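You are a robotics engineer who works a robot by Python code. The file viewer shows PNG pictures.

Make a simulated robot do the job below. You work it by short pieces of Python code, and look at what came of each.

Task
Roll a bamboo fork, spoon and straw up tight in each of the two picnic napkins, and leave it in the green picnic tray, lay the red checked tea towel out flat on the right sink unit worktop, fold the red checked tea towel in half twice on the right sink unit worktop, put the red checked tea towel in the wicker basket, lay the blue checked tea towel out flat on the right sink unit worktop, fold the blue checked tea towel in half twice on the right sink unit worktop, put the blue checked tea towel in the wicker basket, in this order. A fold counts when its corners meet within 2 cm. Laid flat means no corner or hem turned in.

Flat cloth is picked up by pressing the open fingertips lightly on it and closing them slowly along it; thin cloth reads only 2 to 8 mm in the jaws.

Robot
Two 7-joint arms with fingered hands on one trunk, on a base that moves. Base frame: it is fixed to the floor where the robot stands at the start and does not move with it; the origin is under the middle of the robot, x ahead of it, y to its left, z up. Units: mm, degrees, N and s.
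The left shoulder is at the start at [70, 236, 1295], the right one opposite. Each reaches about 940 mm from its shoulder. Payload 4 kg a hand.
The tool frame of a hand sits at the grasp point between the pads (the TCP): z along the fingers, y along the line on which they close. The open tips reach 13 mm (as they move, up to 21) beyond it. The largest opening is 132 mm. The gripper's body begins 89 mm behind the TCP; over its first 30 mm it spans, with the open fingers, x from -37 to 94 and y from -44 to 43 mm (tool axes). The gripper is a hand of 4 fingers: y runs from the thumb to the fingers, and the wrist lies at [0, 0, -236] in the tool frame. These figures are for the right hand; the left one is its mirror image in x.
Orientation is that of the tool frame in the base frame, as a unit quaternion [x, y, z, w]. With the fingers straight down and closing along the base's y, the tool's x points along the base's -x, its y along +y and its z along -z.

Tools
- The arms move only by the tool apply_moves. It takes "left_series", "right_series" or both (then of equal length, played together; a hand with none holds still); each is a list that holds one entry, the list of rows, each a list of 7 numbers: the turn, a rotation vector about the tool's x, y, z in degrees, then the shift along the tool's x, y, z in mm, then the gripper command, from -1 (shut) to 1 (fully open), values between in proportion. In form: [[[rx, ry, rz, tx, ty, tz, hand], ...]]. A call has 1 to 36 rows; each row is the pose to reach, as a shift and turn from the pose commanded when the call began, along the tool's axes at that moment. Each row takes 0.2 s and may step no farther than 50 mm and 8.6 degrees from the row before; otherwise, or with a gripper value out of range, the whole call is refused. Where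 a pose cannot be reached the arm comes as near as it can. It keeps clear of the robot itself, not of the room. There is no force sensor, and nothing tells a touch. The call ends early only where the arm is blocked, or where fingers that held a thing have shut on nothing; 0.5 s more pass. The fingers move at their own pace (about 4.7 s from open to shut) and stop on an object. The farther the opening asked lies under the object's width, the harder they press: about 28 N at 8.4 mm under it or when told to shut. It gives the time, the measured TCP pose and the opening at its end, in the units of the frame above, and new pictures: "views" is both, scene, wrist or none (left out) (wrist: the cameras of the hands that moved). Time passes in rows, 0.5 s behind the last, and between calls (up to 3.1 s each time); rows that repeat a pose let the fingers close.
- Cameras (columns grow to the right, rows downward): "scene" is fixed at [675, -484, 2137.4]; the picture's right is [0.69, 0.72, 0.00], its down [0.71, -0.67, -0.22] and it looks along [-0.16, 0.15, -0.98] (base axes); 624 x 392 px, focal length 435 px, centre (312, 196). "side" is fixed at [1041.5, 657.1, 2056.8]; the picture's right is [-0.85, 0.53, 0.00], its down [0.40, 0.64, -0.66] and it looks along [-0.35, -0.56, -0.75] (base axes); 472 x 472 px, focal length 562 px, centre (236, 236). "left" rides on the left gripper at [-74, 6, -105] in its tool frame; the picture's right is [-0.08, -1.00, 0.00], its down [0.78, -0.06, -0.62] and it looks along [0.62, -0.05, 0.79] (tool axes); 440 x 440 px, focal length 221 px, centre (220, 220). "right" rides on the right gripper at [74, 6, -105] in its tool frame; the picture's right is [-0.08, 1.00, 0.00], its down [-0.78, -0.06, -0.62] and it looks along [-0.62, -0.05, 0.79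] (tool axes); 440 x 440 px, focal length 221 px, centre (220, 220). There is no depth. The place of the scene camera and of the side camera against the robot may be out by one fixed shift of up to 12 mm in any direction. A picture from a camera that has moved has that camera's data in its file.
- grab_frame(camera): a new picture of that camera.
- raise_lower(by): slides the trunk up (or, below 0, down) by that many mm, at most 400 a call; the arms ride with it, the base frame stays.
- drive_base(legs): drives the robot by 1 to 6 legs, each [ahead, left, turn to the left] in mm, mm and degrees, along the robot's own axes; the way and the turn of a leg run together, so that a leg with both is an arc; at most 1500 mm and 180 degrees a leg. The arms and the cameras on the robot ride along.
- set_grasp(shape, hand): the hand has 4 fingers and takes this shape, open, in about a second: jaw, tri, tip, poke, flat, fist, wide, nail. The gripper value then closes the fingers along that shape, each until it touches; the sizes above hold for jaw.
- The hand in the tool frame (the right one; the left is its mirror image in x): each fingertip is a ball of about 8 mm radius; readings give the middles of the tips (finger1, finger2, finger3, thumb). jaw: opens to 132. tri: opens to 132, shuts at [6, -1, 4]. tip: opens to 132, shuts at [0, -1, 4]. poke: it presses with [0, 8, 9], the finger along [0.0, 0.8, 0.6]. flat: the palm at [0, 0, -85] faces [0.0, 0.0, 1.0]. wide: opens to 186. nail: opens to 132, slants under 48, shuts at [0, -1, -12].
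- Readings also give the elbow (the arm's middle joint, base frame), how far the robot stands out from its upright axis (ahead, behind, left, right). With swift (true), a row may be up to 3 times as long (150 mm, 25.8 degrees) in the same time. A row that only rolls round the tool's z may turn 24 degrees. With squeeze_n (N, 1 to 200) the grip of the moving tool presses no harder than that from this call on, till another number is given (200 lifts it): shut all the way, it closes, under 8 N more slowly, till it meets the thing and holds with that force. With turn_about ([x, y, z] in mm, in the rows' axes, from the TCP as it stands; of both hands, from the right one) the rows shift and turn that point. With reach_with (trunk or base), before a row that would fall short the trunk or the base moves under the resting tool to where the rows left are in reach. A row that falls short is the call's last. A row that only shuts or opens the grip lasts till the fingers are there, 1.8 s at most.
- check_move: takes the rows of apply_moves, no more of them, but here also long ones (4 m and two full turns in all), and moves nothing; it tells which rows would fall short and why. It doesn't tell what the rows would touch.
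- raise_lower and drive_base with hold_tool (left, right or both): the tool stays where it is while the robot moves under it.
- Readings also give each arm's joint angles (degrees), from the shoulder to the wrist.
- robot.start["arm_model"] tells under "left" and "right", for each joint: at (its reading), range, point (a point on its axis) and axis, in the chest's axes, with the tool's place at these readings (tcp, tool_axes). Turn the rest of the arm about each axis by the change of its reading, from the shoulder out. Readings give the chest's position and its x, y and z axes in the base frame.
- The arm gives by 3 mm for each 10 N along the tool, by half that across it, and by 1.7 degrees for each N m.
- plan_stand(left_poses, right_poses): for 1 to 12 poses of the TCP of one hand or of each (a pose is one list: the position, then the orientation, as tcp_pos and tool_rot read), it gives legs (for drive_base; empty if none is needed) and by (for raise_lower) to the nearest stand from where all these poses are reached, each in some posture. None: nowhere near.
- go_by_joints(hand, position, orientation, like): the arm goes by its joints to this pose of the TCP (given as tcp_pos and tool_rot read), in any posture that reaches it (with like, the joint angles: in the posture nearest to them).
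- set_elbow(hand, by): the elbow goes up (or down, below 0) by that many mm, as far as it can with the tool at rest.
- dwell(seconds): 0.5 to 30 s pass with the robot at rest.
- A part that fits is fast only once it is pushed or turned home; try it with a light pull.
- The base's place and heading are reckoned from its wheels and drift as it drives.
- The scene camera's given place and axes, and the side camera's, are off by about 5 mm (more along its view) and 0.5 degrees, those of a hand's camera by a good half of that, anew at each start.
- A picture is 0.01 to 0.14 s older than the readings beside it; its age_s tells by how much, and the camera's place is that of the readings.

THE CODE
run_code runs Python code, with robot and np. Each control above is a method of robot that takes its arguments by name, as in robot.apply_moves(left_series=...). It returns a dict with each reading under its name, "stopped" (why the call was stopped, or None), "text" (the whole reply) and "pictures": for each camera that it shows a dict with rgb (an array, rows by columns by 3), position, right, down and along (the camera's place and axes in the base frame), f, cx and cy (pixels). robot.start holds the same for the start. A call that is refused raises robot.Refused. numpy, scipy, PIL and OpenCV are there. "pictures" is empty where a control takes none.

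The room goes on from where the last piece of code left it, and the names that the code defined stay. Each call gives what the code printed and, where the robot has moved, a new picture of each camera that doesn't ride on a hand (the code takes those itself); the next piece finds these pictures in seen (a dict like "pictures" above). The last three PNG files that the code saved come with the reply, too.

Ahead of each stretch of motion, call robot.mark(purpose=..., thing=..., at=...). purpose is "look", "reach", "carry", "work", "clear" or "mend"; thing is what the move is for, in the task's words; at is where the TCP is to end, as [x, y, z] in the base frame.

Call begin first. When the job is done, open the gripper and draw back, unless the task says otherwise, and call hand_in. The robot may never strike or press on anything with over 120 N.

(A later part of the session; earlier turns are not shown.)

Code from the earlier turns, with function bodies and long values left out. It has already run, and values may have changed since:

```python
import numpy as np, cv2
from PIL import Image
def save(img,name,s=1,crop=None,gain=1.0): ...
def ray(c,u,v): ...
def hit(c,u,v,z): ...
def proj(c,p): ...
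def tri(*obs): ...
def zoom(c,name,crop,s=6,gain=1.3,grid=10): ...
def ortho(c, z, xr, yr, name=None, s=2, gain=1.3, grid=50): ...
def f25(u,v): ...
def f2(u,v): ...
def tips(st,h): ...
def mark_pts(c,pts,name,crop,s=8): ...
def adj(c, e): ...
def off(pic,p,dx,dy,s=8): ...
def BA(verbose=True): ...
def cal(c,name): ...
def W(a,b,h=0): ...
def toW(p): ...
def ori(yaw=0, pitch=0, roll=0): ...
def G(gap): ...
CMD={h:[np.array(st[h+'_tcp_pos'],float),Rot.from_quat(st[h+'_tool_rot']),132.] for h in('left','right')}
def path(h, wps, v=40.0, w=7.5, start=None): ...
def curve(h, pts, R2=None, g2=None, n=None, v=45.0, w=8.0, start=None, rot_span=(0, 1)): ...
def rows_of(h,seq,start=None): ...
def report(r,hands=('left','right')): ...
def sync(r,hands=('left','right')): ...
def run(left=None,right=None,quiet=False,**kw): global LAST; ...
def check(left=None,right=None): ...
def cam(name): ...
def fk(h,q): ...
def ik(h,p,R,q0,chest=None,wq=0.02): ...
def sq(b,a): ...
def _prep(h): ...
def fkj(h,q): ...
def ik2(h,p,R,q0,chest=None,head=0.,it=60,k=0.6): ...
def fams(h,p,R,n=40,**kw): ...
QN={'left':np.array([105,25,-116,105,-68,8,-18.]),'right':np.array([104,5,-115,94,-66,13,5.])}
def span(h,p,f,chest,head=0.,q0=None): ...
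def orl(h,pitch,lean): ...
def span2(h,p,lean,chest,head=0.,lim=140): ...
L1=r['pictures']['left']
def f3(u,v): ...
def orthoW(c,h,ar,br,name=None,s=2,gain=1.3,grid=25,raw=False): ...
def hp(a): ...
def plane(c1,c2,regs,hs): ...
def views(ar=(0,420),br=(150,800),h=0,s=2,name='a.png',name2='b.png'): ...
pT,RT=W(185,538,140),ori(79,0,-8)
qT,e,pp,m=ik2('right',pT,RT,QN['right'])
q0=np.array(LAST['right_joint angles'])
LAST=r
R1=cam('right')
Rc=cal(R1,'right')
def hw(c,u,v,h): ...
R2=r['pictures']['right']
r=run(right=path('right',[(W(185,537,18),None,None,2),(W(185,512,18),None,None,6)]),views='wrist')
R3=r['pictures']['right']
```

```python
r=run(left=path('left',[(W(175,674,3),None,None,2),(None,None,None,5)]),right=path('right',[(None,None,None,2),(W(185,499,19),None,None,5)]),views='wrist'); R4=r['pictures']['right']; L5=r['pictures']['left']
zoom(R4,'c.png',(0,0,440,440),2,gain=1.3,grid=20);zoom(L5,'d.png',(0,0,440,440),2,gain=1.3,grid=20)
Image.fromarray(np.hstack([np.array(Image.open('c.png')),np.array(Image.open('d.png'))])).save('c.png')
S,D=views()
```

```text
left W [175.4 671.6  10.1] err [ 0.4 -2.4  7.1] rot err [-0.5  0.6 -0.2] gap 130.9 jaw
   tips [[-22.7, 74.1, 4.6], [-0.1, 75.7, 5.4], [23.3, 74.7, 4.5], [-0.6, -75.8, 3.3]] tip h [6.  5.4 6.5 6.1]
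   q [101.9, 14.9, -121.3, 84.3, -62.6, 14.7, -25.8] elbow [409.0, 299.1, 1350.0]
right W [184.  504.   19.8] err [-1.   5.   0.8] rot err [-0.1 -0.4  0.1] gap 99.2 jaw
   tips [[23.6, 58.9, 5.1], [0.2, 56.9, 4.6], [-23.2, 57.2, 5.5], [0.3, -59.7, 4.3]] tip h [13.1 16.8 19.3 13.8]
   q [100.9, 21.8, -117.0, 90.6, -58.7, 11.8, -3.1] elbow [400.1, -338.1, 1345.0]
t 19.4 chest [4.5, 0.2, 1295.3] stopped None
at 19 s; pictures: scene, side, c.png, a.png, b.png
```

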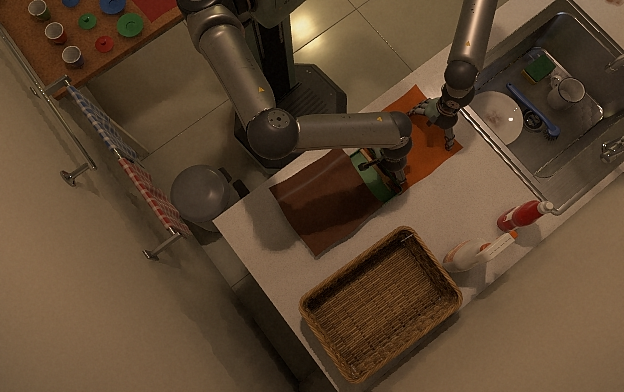

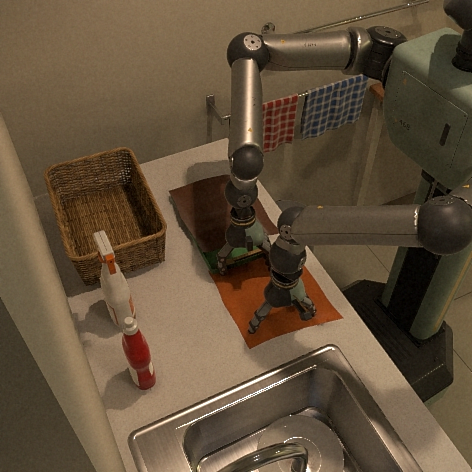

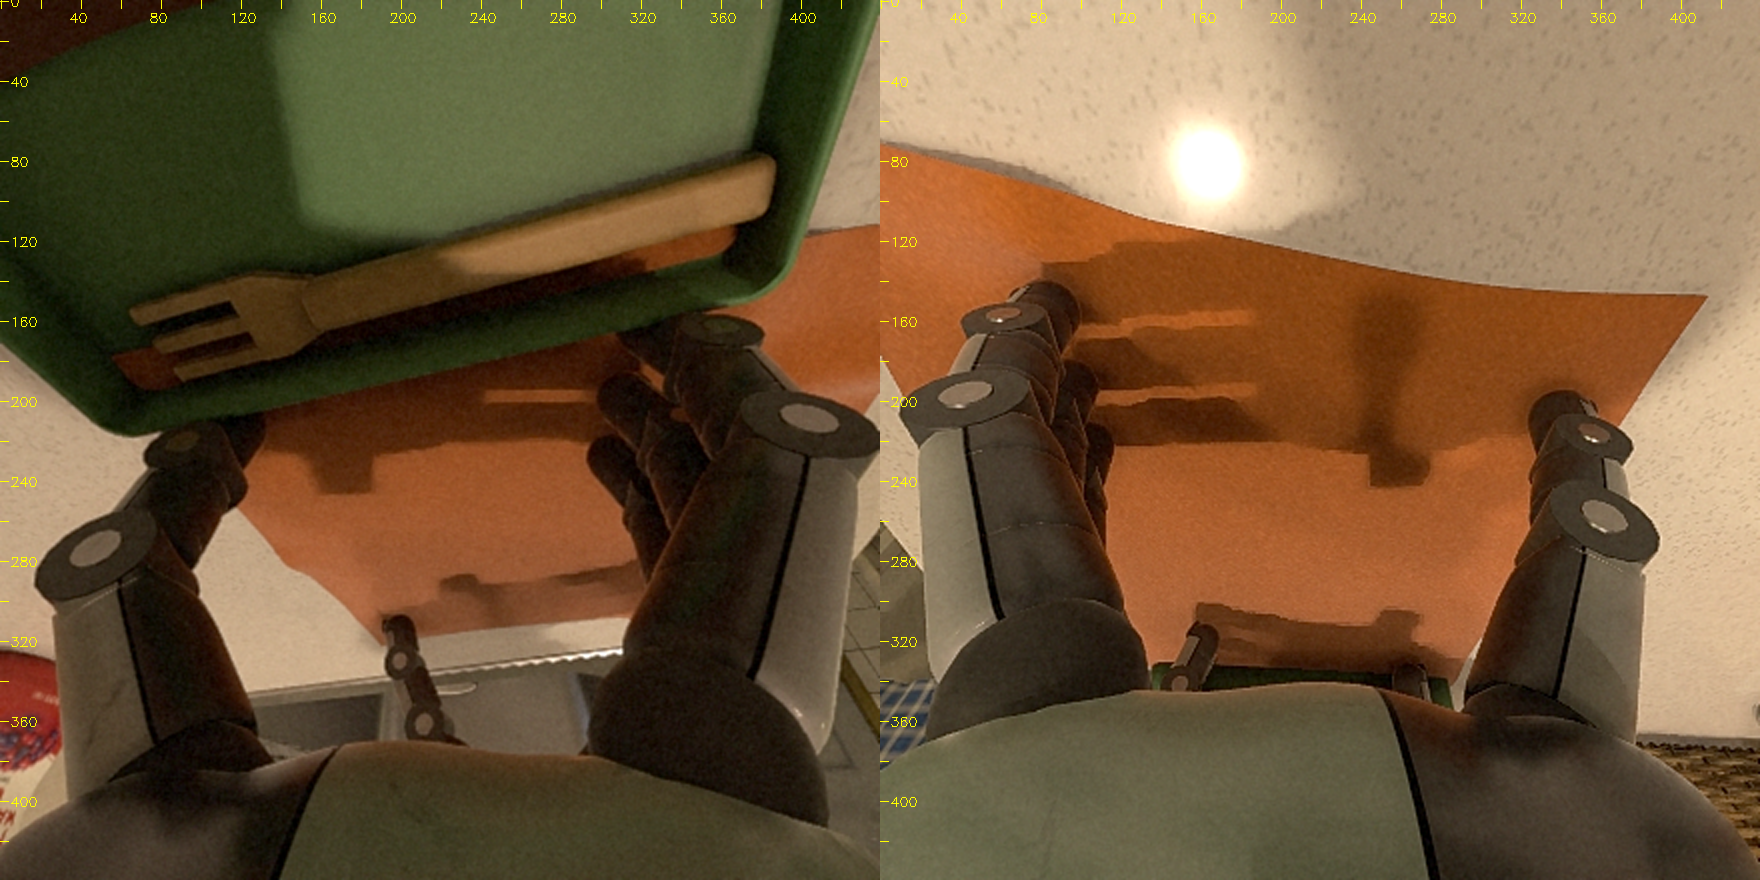

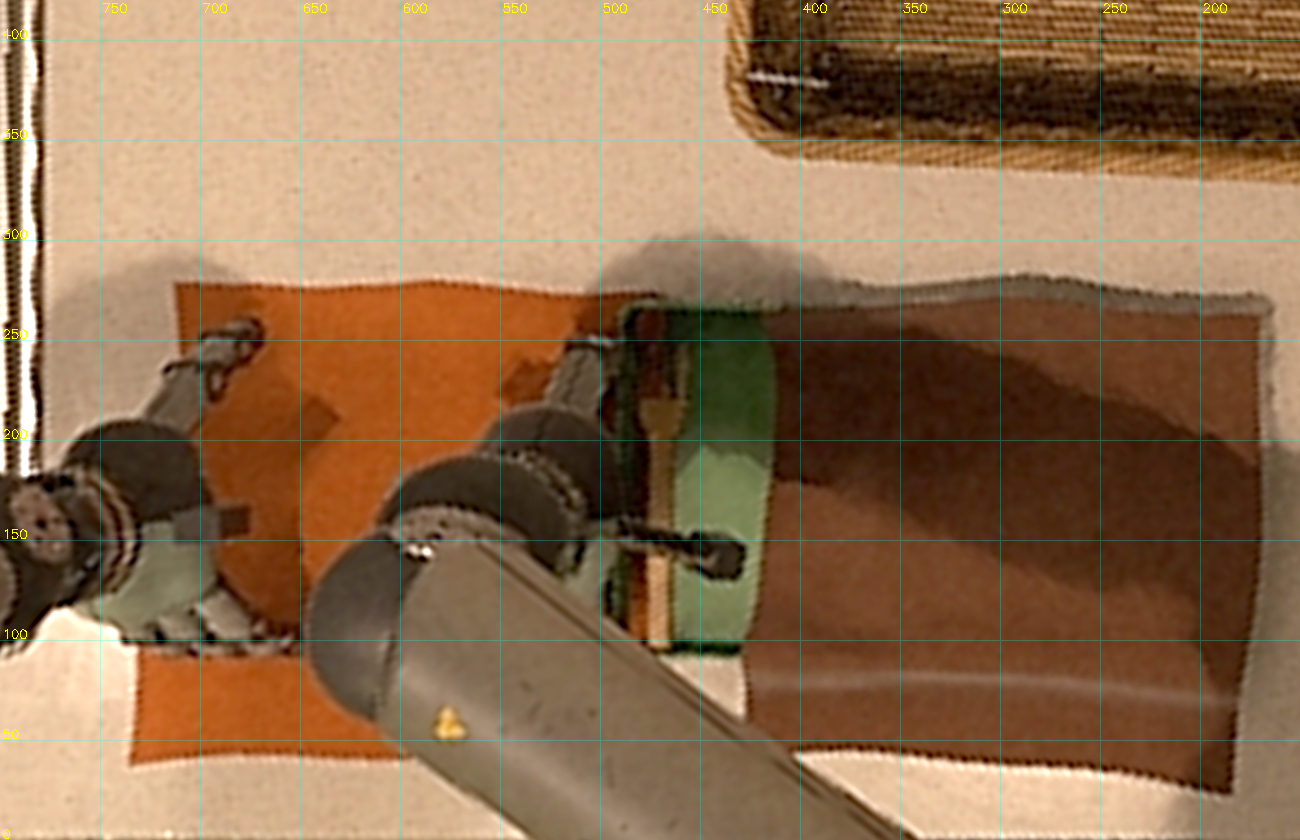

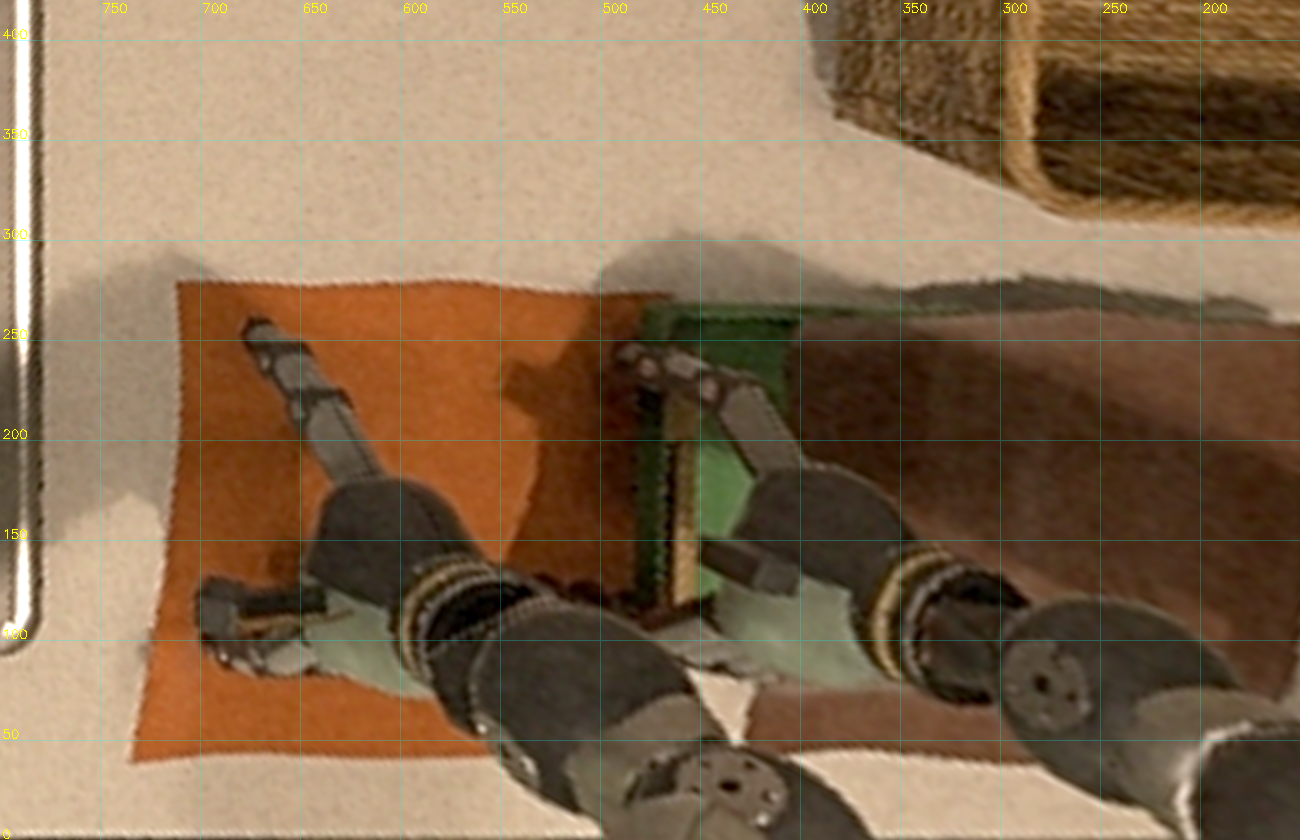

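```python
R5=cam('right')
ims=[]
for c,db in((R2,0),(R3,-17),(R4,-26),(R5,-26)):
    ims.append(orthoW(cal(c,'right'),0,(60,300),(465+db,535+db),s=5,gain=2.6,grid=10))
Image.fromarray(np.hstack(ims)).save('a.png')
print(R4['position'],R5['position'])
```

```text
[ 536.8 -160.4 1023.9] [ 536.8 -160.4 1023.9]
at 19 s; pictures: a.png
```

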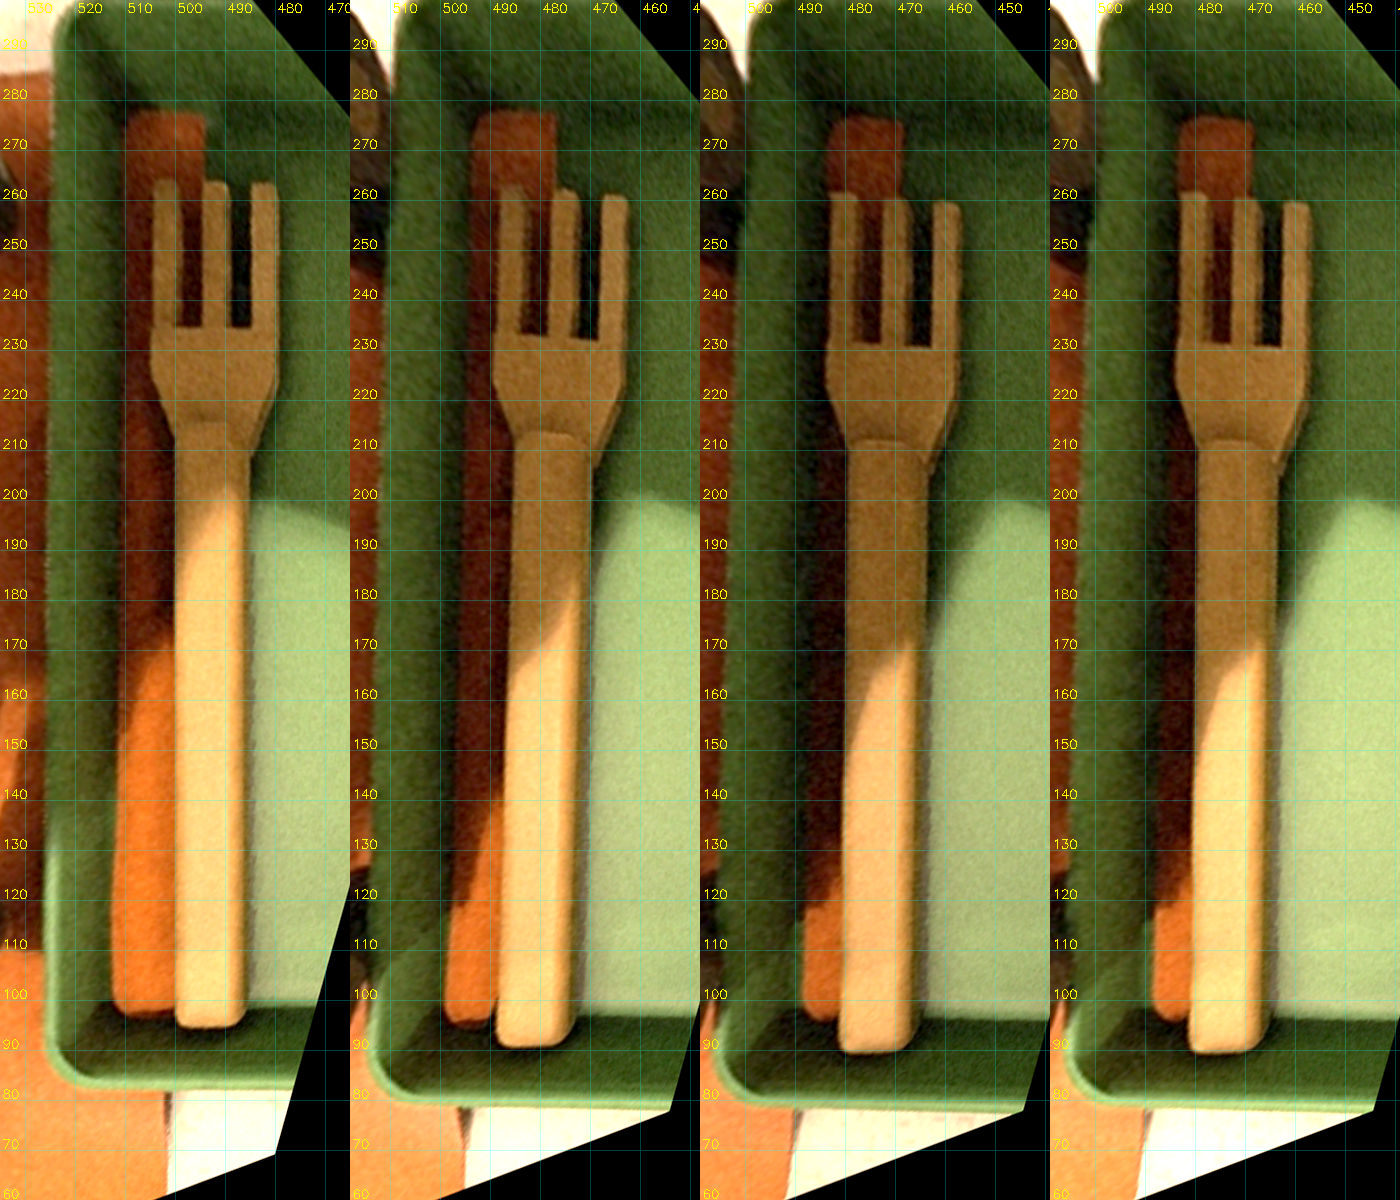

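```python
r=run(left=path('left',[(W(175,674,-1),ori(90,1.5),None,2),(None,None,None,8)]),right=path('right',[(None,None,None,2),(W(185,486,27),None,None,8)]),views='wrist'); R6=r['pictures']['right']; L6=r['pictures']['left']
def two(c1,c2,name='c.png',gain=1.4):
    zoom(c1,'/tmp/c.png',(0,0,440,440),2,gain=gain,grid=20);zoom(c2,'/tmp/d.png',(0,0,440,440),2,gain=gain,grid=20)
    Image.fromarray(np.hstack([np.array(Image.open('/tmp/c.png')),np.array(Image.open('/tmp/d.png'))])).save(name)
two(R6,L6)
S,D=views()
```

```text
left W [176.8 668.   10. ] err [ 1.8 -6.  11. ] rot err [0.6 0.8 0.1] gap 131.6 jaw
   tips [[-22.7, 74.1, 4.6], [0.1, 73.2, 4.6], [23.4, 73.4, 5.2], [-0.7, -76.9, 3.4]] tip h [6.2 6.5 6.2 5.4]
   q [101.7, 14.2, -121.3, 83.2, -62.6, 15.4, -26.5] elbow [410.0, 295.0, 1349.0]
right W [183.3 494.   27.9] err [-1.7  8.   0.9] rot err [-0.1 -0.5 -0.4] gap 99.2 jaw
   tips [[23.0, 57.6, 6.1], [0.2, 56.9, 4.6], [-23.2, 57.2, 5.5], [0.1, -59.8, 3.5]] tip h [20.1 24.9 27.4 22.8]
   q [101.9, 23.5, -116.9, 91.9, -59.1, 12.3, -4.2] elbow [396.0, -348.0, 1348.9]
t 21.9 chest [3.2, 0.1, 1295.2] stopped None
at 22 s; pictures: scene, side, c.png, a.png, b.png
```

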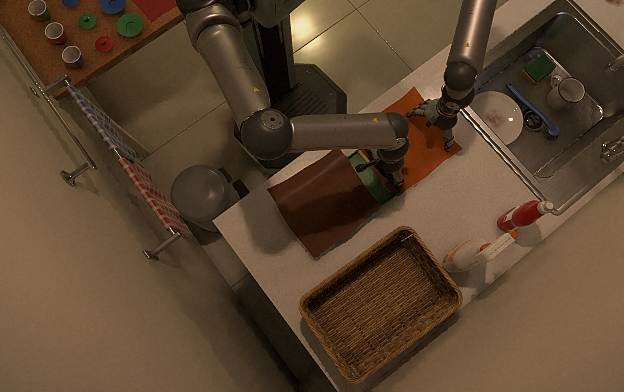

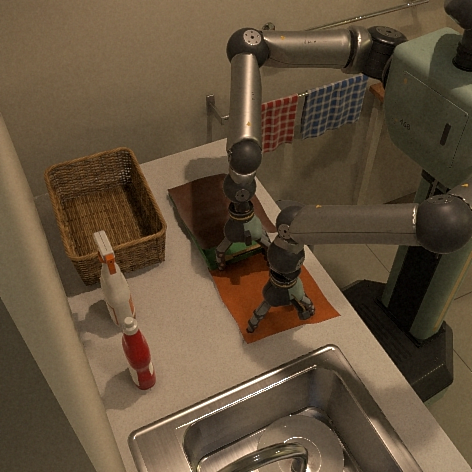

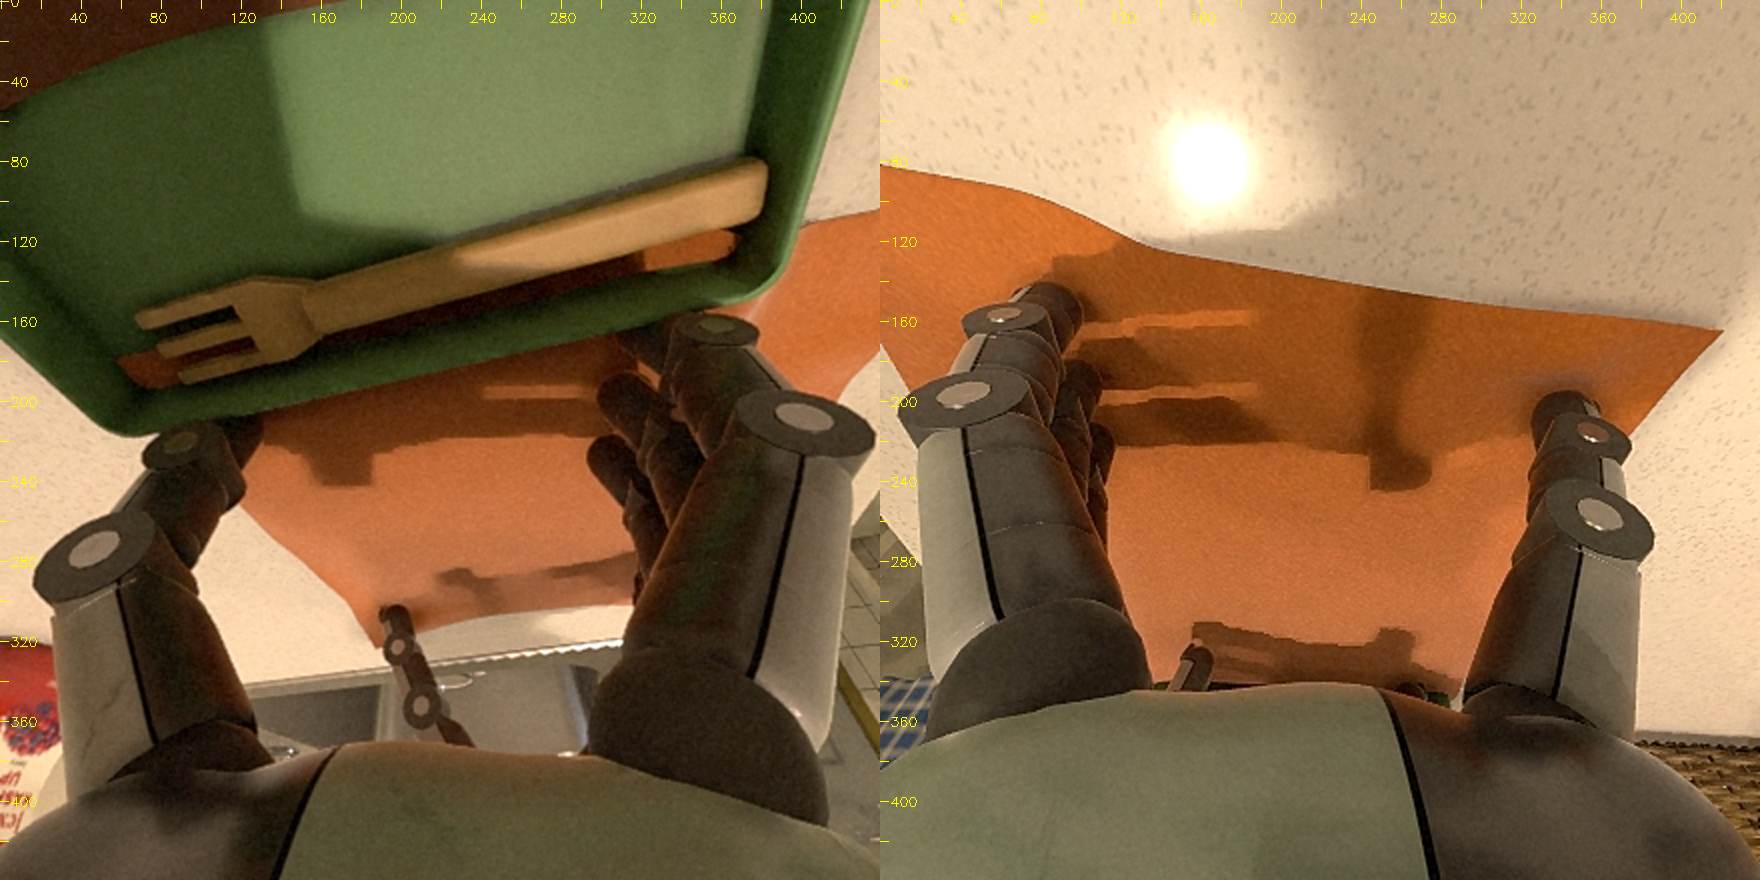

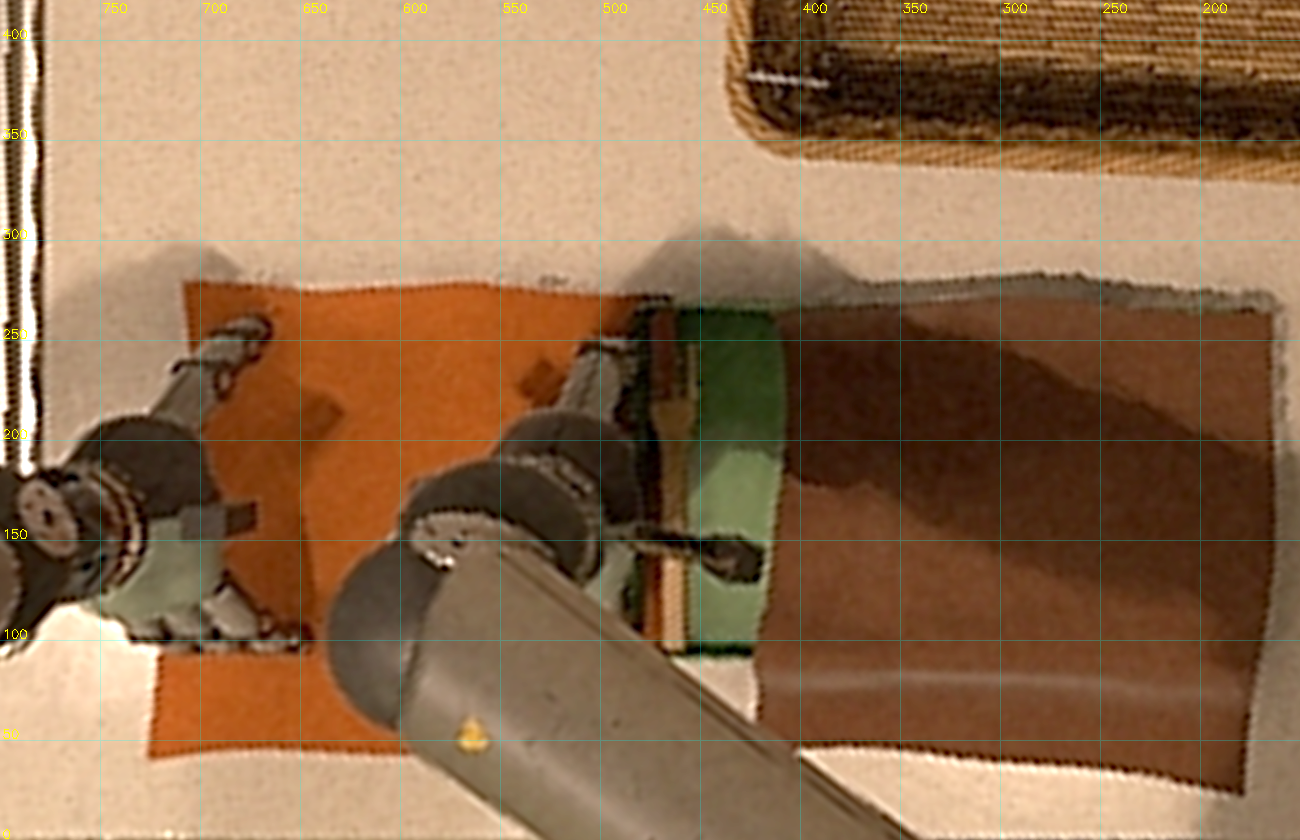

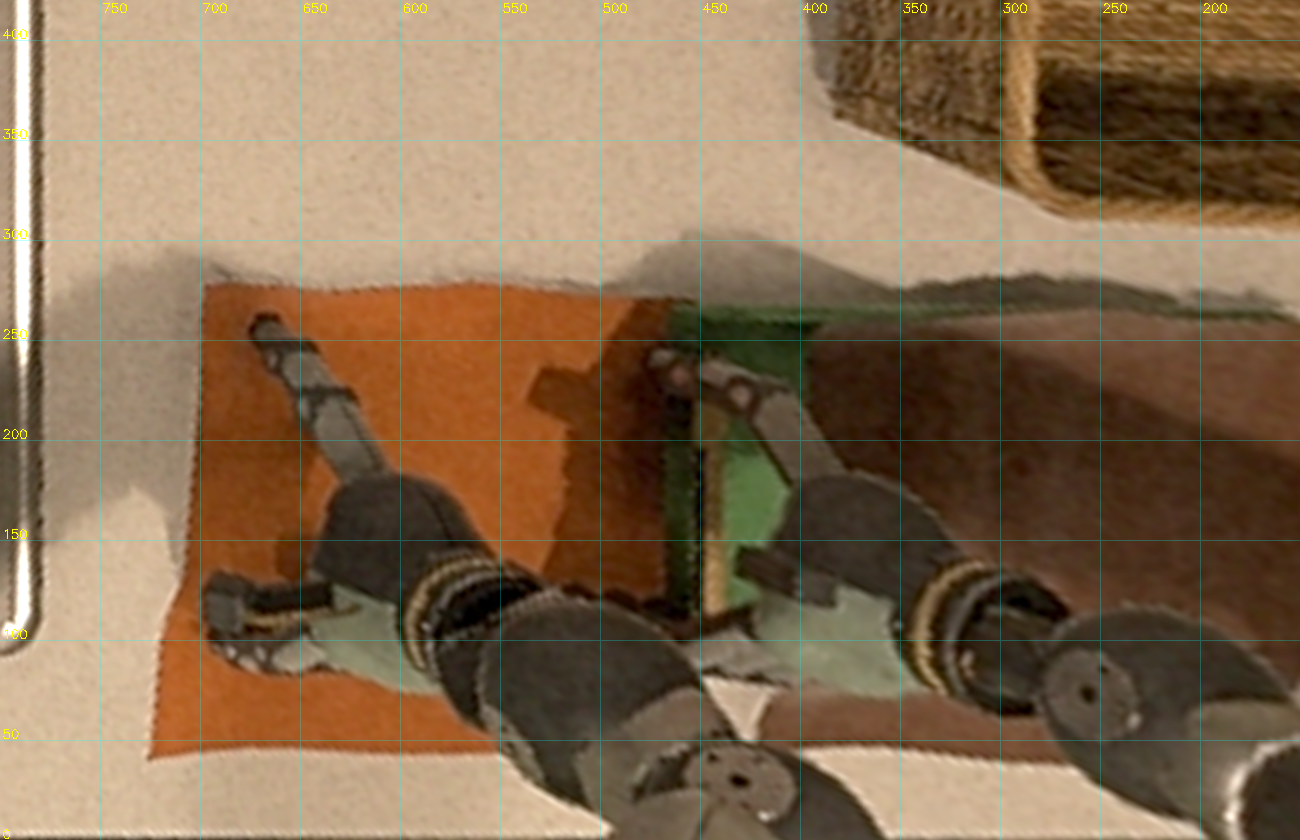

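```python
robot.mark(purpose='mend',thing='orange picnic napkin',at=W(184,520,13).tolist())
r=run(left=path('left',[(None,None,None,4),(W(175,672,9),ori(90),None,3)]),
      right=path('right',[(W(185,500,19),None,None,3),(W(185,512,22),None,100,2),(W(184,520,24),ori(90),66,3),(W(184,520,14),None,66,5)]),views='wrist'); R7=r['pictures']['right']; L7=r['pictures']['left']
two(R7,L7)
```

```text
left W [174.7 673.2  11.1] err [-0.3  1.2  2.1] rot err [-0.2  0.1  0.1] gap 131.6 jaw
   tips [[-22.7, 74.1, 4.6], [0.1, 73.2, 4.6], [23.4, 73.4, 5.2], [0.0, -76.1, 3.9]] tip h [6.8 6.8 6.2 6.9]
   q [102.2, 15.1, -121.2, 85.1, -62.9, 14.0, -25.7] elbow [408.0, 300.0, 1352.0]
right W [183.3 521.   16.4] err [-0.7  1.   2.4] rot err [-0.2  0.2 -0.1] gap 66.0 jaw
   tips [[22.5, 40.1, 5.5], [-0.6, 41.3, 5.0], [-23.3, 41.1, 4.5], [0.1, -42.5, 3.8]] tip h [11.1 11.5 11.9 12.5]
   q [102.1, 11.2, -119.7, 84.1, -64.1, 14.4, -11.2] elbow [411.9, -275.9, 1353.2]
t 24.9 chest [5.1, 0.1, 1295.3] stopped None
at 25 s; pictures: scene, side, c.png, d.png, c.png
```

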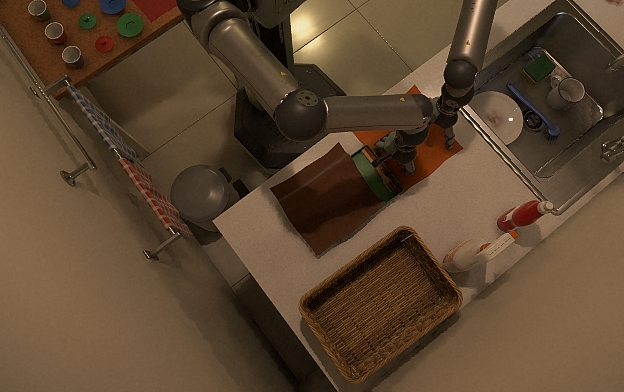

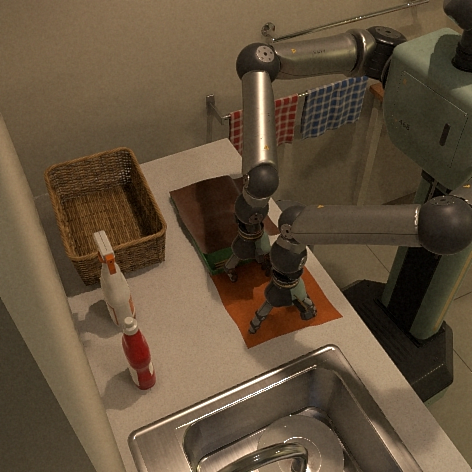

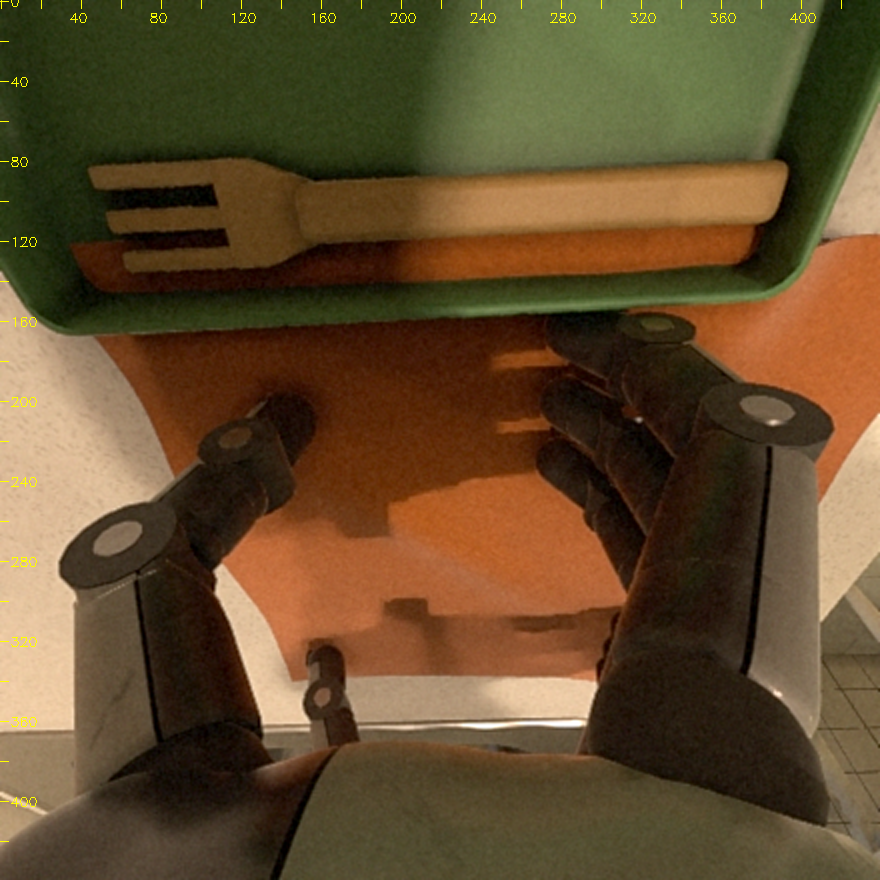

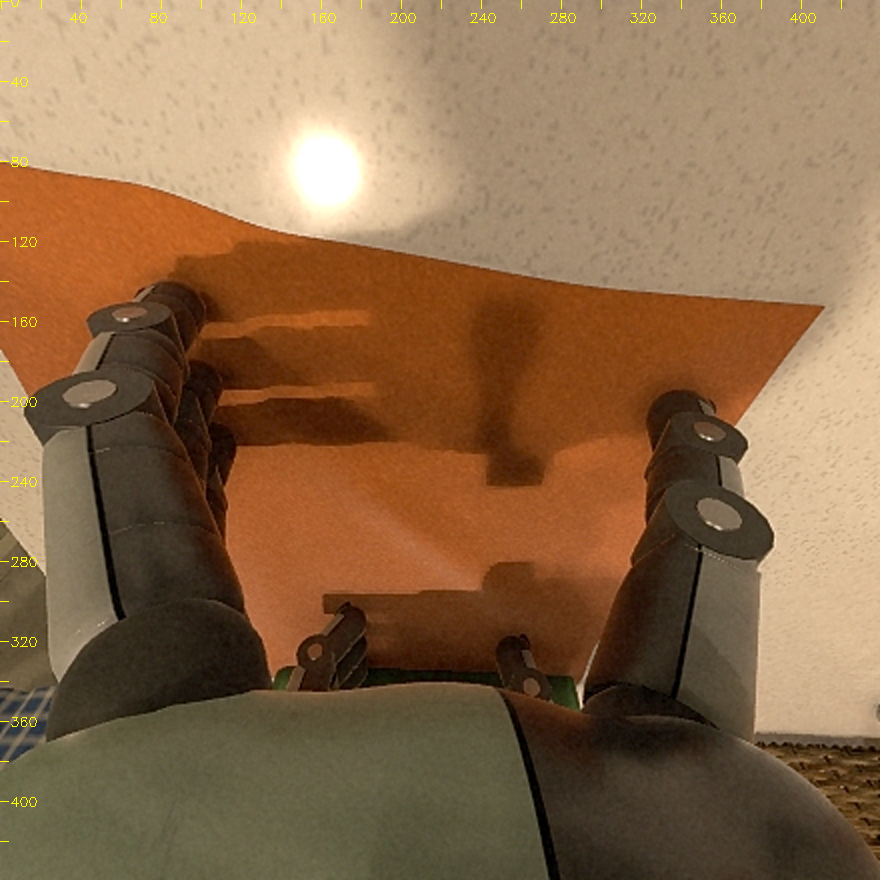

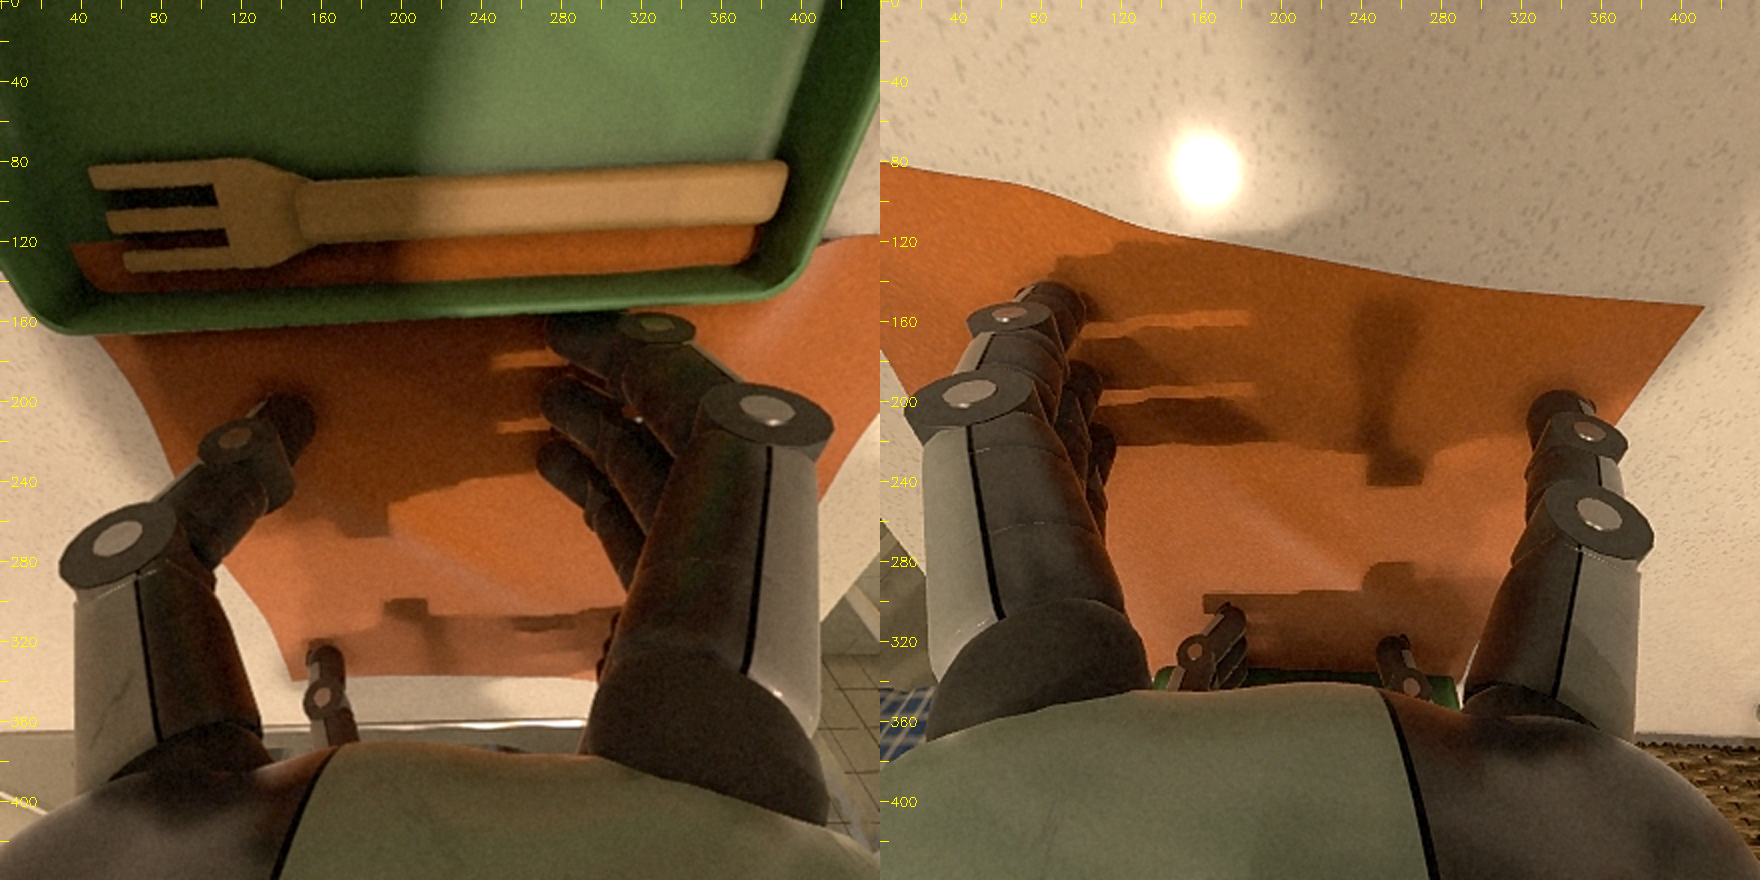

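```python
def zoomA(c,crop,s=6,gain=1.3,grid=10):
    a=c['rgb'][crop[1]:crop[3],crop[0]:crop[2]]
    a=np.clip(255*(a/255.0*gain)**0.8,0,255).astype(np.uint8)
    a=np.ascontiguousarray(cv2.resize(a,None,fx=s,fy=s,interpolation=cv2.INTER_CUBIC))
    if grid:
        for u in range(-(-crop[0]//grid)*grid,crop[2],grid):
            x=int((u-crop[0]+.5)*s); cv2.line(a,(x,0),(x,8),(255,255,0),1)
            if u%(2*grid)==0: cv2.putText(a,str(u),(x-12,22),0,.45,(255,255,0),1)
        for v in range(-(-crop[1]//grid)*grid,crop[3],grid):
            y=int((v-crop[1]+.5)*s); cv2.line(a,(0,y),(8,y),(255,255,0),1)
            if v%(2*grid)==0: cv2.putText(a,str(v),(10,y+5),0,.45,(255,255,0),1)
    return a
def two(c1=None,c2=None,name='c.png',gain=1.4):
    c1=c1 or cam('right'); c2=c2 or cam('left')
    Image.fromarray(np.hstack([zoomA(c,(0,0,440,440),2,gain,20) for c in(c1,c2)])).save(name); return c1,c2
def fixed(name='a.png',cs=(300,50,500,230),cd=(175,185,375,365)):
    S,D=cam('scene'),cam('side')
    Image.fromarray(np.hstack([zoomA(S,cs,4,1.6),zoomA(D,cd,4,1.3)])).save(name); return cal(S,'scene'),cal(D,'side')
HT={'left':11.0,'right':16.5}   # TCP height at which the upright jaw tips touch flat cloth
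r=run(left=path('left',[(W(175,672,30),None,None,2),(W(175,690,60),None,None,3)]),
      right=path('right',[(W(184,520,15),None,60,1)]+[(None,None,g,1) for g in range(54,5,-6)]+[(None,None,0,3)]),views='wrist')
R8,L8=two(); fixed();
```

```text
left W [174.5 690.6  60.4] err [-0.5  0.6  0.4] rot err [0.2 0.2 0.1] gap 131.6 jaw
   tips [[-22.7, 74.1, 4.6], [0.1, 73.2, 4.6], [23.4, 73.4, 5.2], [0.0, -76.1, 3.9]] tip h [55.5 55.6 55.  56.7]
   q [107.3, 18.7, -119.3, 88.6, -66.4, 16.6, -26.6] elbow [397.0, 321.0, 1380.9]
right W [184.8 521.   17.9] err [0.8 1.  2.9] rot err [ 0.2 -0.  -0.1] gap 0.0 jaw
   tips [[22.9, -11.6, -1.4], [-0.2, 11.8, 6.8], [-23.8, -12.1, -1.2], [0.7, 2.0, 2.4]] tip h [19.3 11.1 19.1 15.5]
   q [102.2, 11.4, -119.6, 84.3, -63.9, 14.2, -11.1] elbow [411.0, -277.8, 1353.8]
t 31.1 chest [5.2, 0.3, 1295.3] stopped None
at 32 s; pictures: scene, side, c.png, a.png
```

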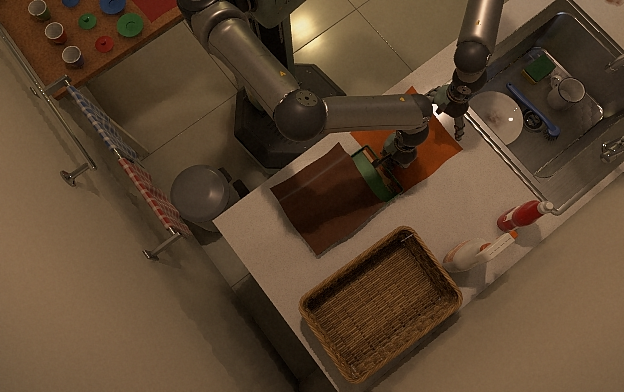

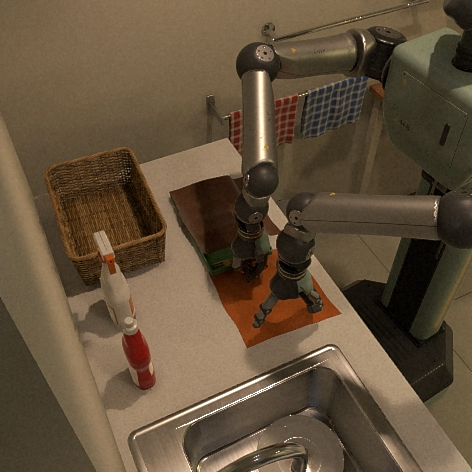

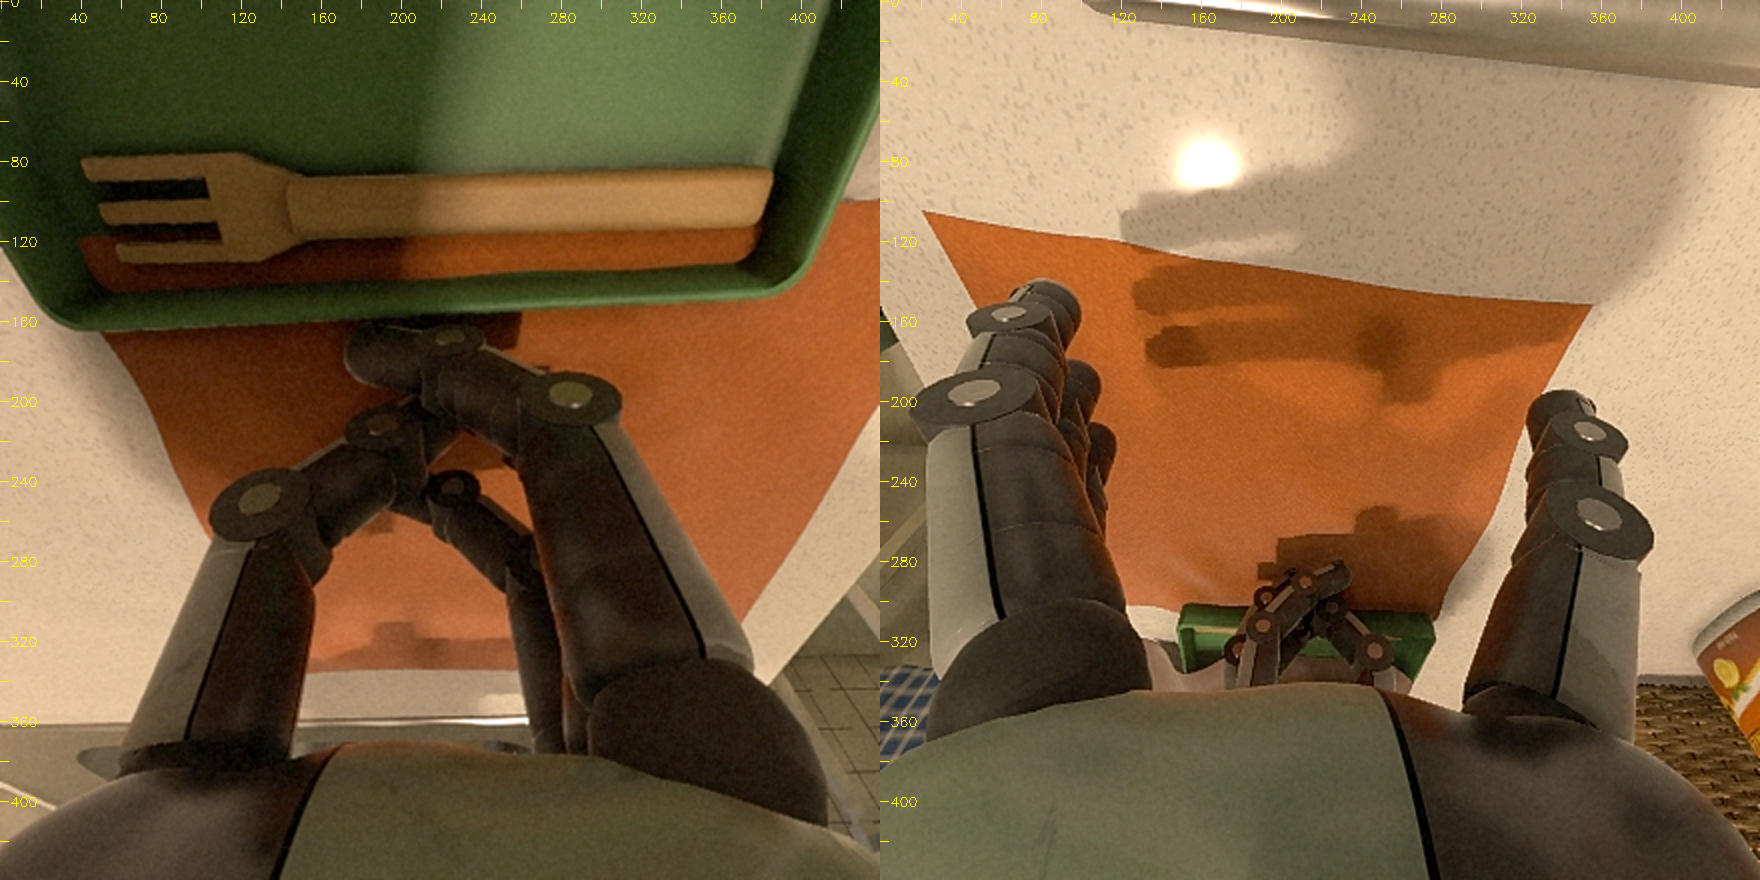

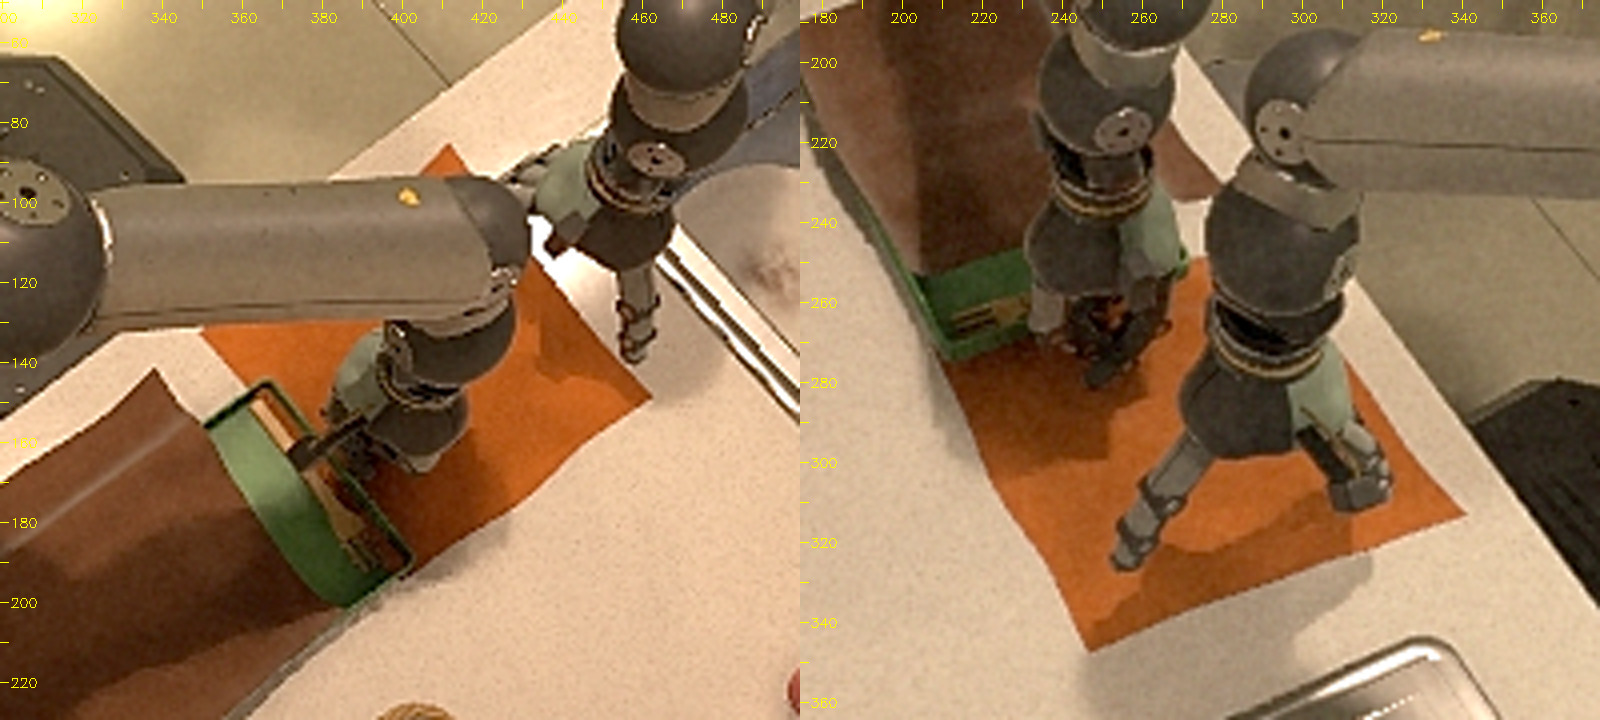

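```python
ims=[]
for c,db in((R1,0),(R2,0),(R4,-26),(R6,-36),(R7,-28),(R8,-28)):
    ims.append(orthoW(cal(c,'right'),5.5,(20,300),(465+db,535+db),s=4,gain=2.4,grid=10))
Image.fromarray(np.hstack(ims)).save('a.png')
Image.fromarray(np.vstack([zoomA(L8,(90,265,310,350),7,1.5),zoomA(L1,(90,255,310,350),7,1.5)])).save('b.png')
```

```text
at 32 s; pictures: a.png, b.png
```

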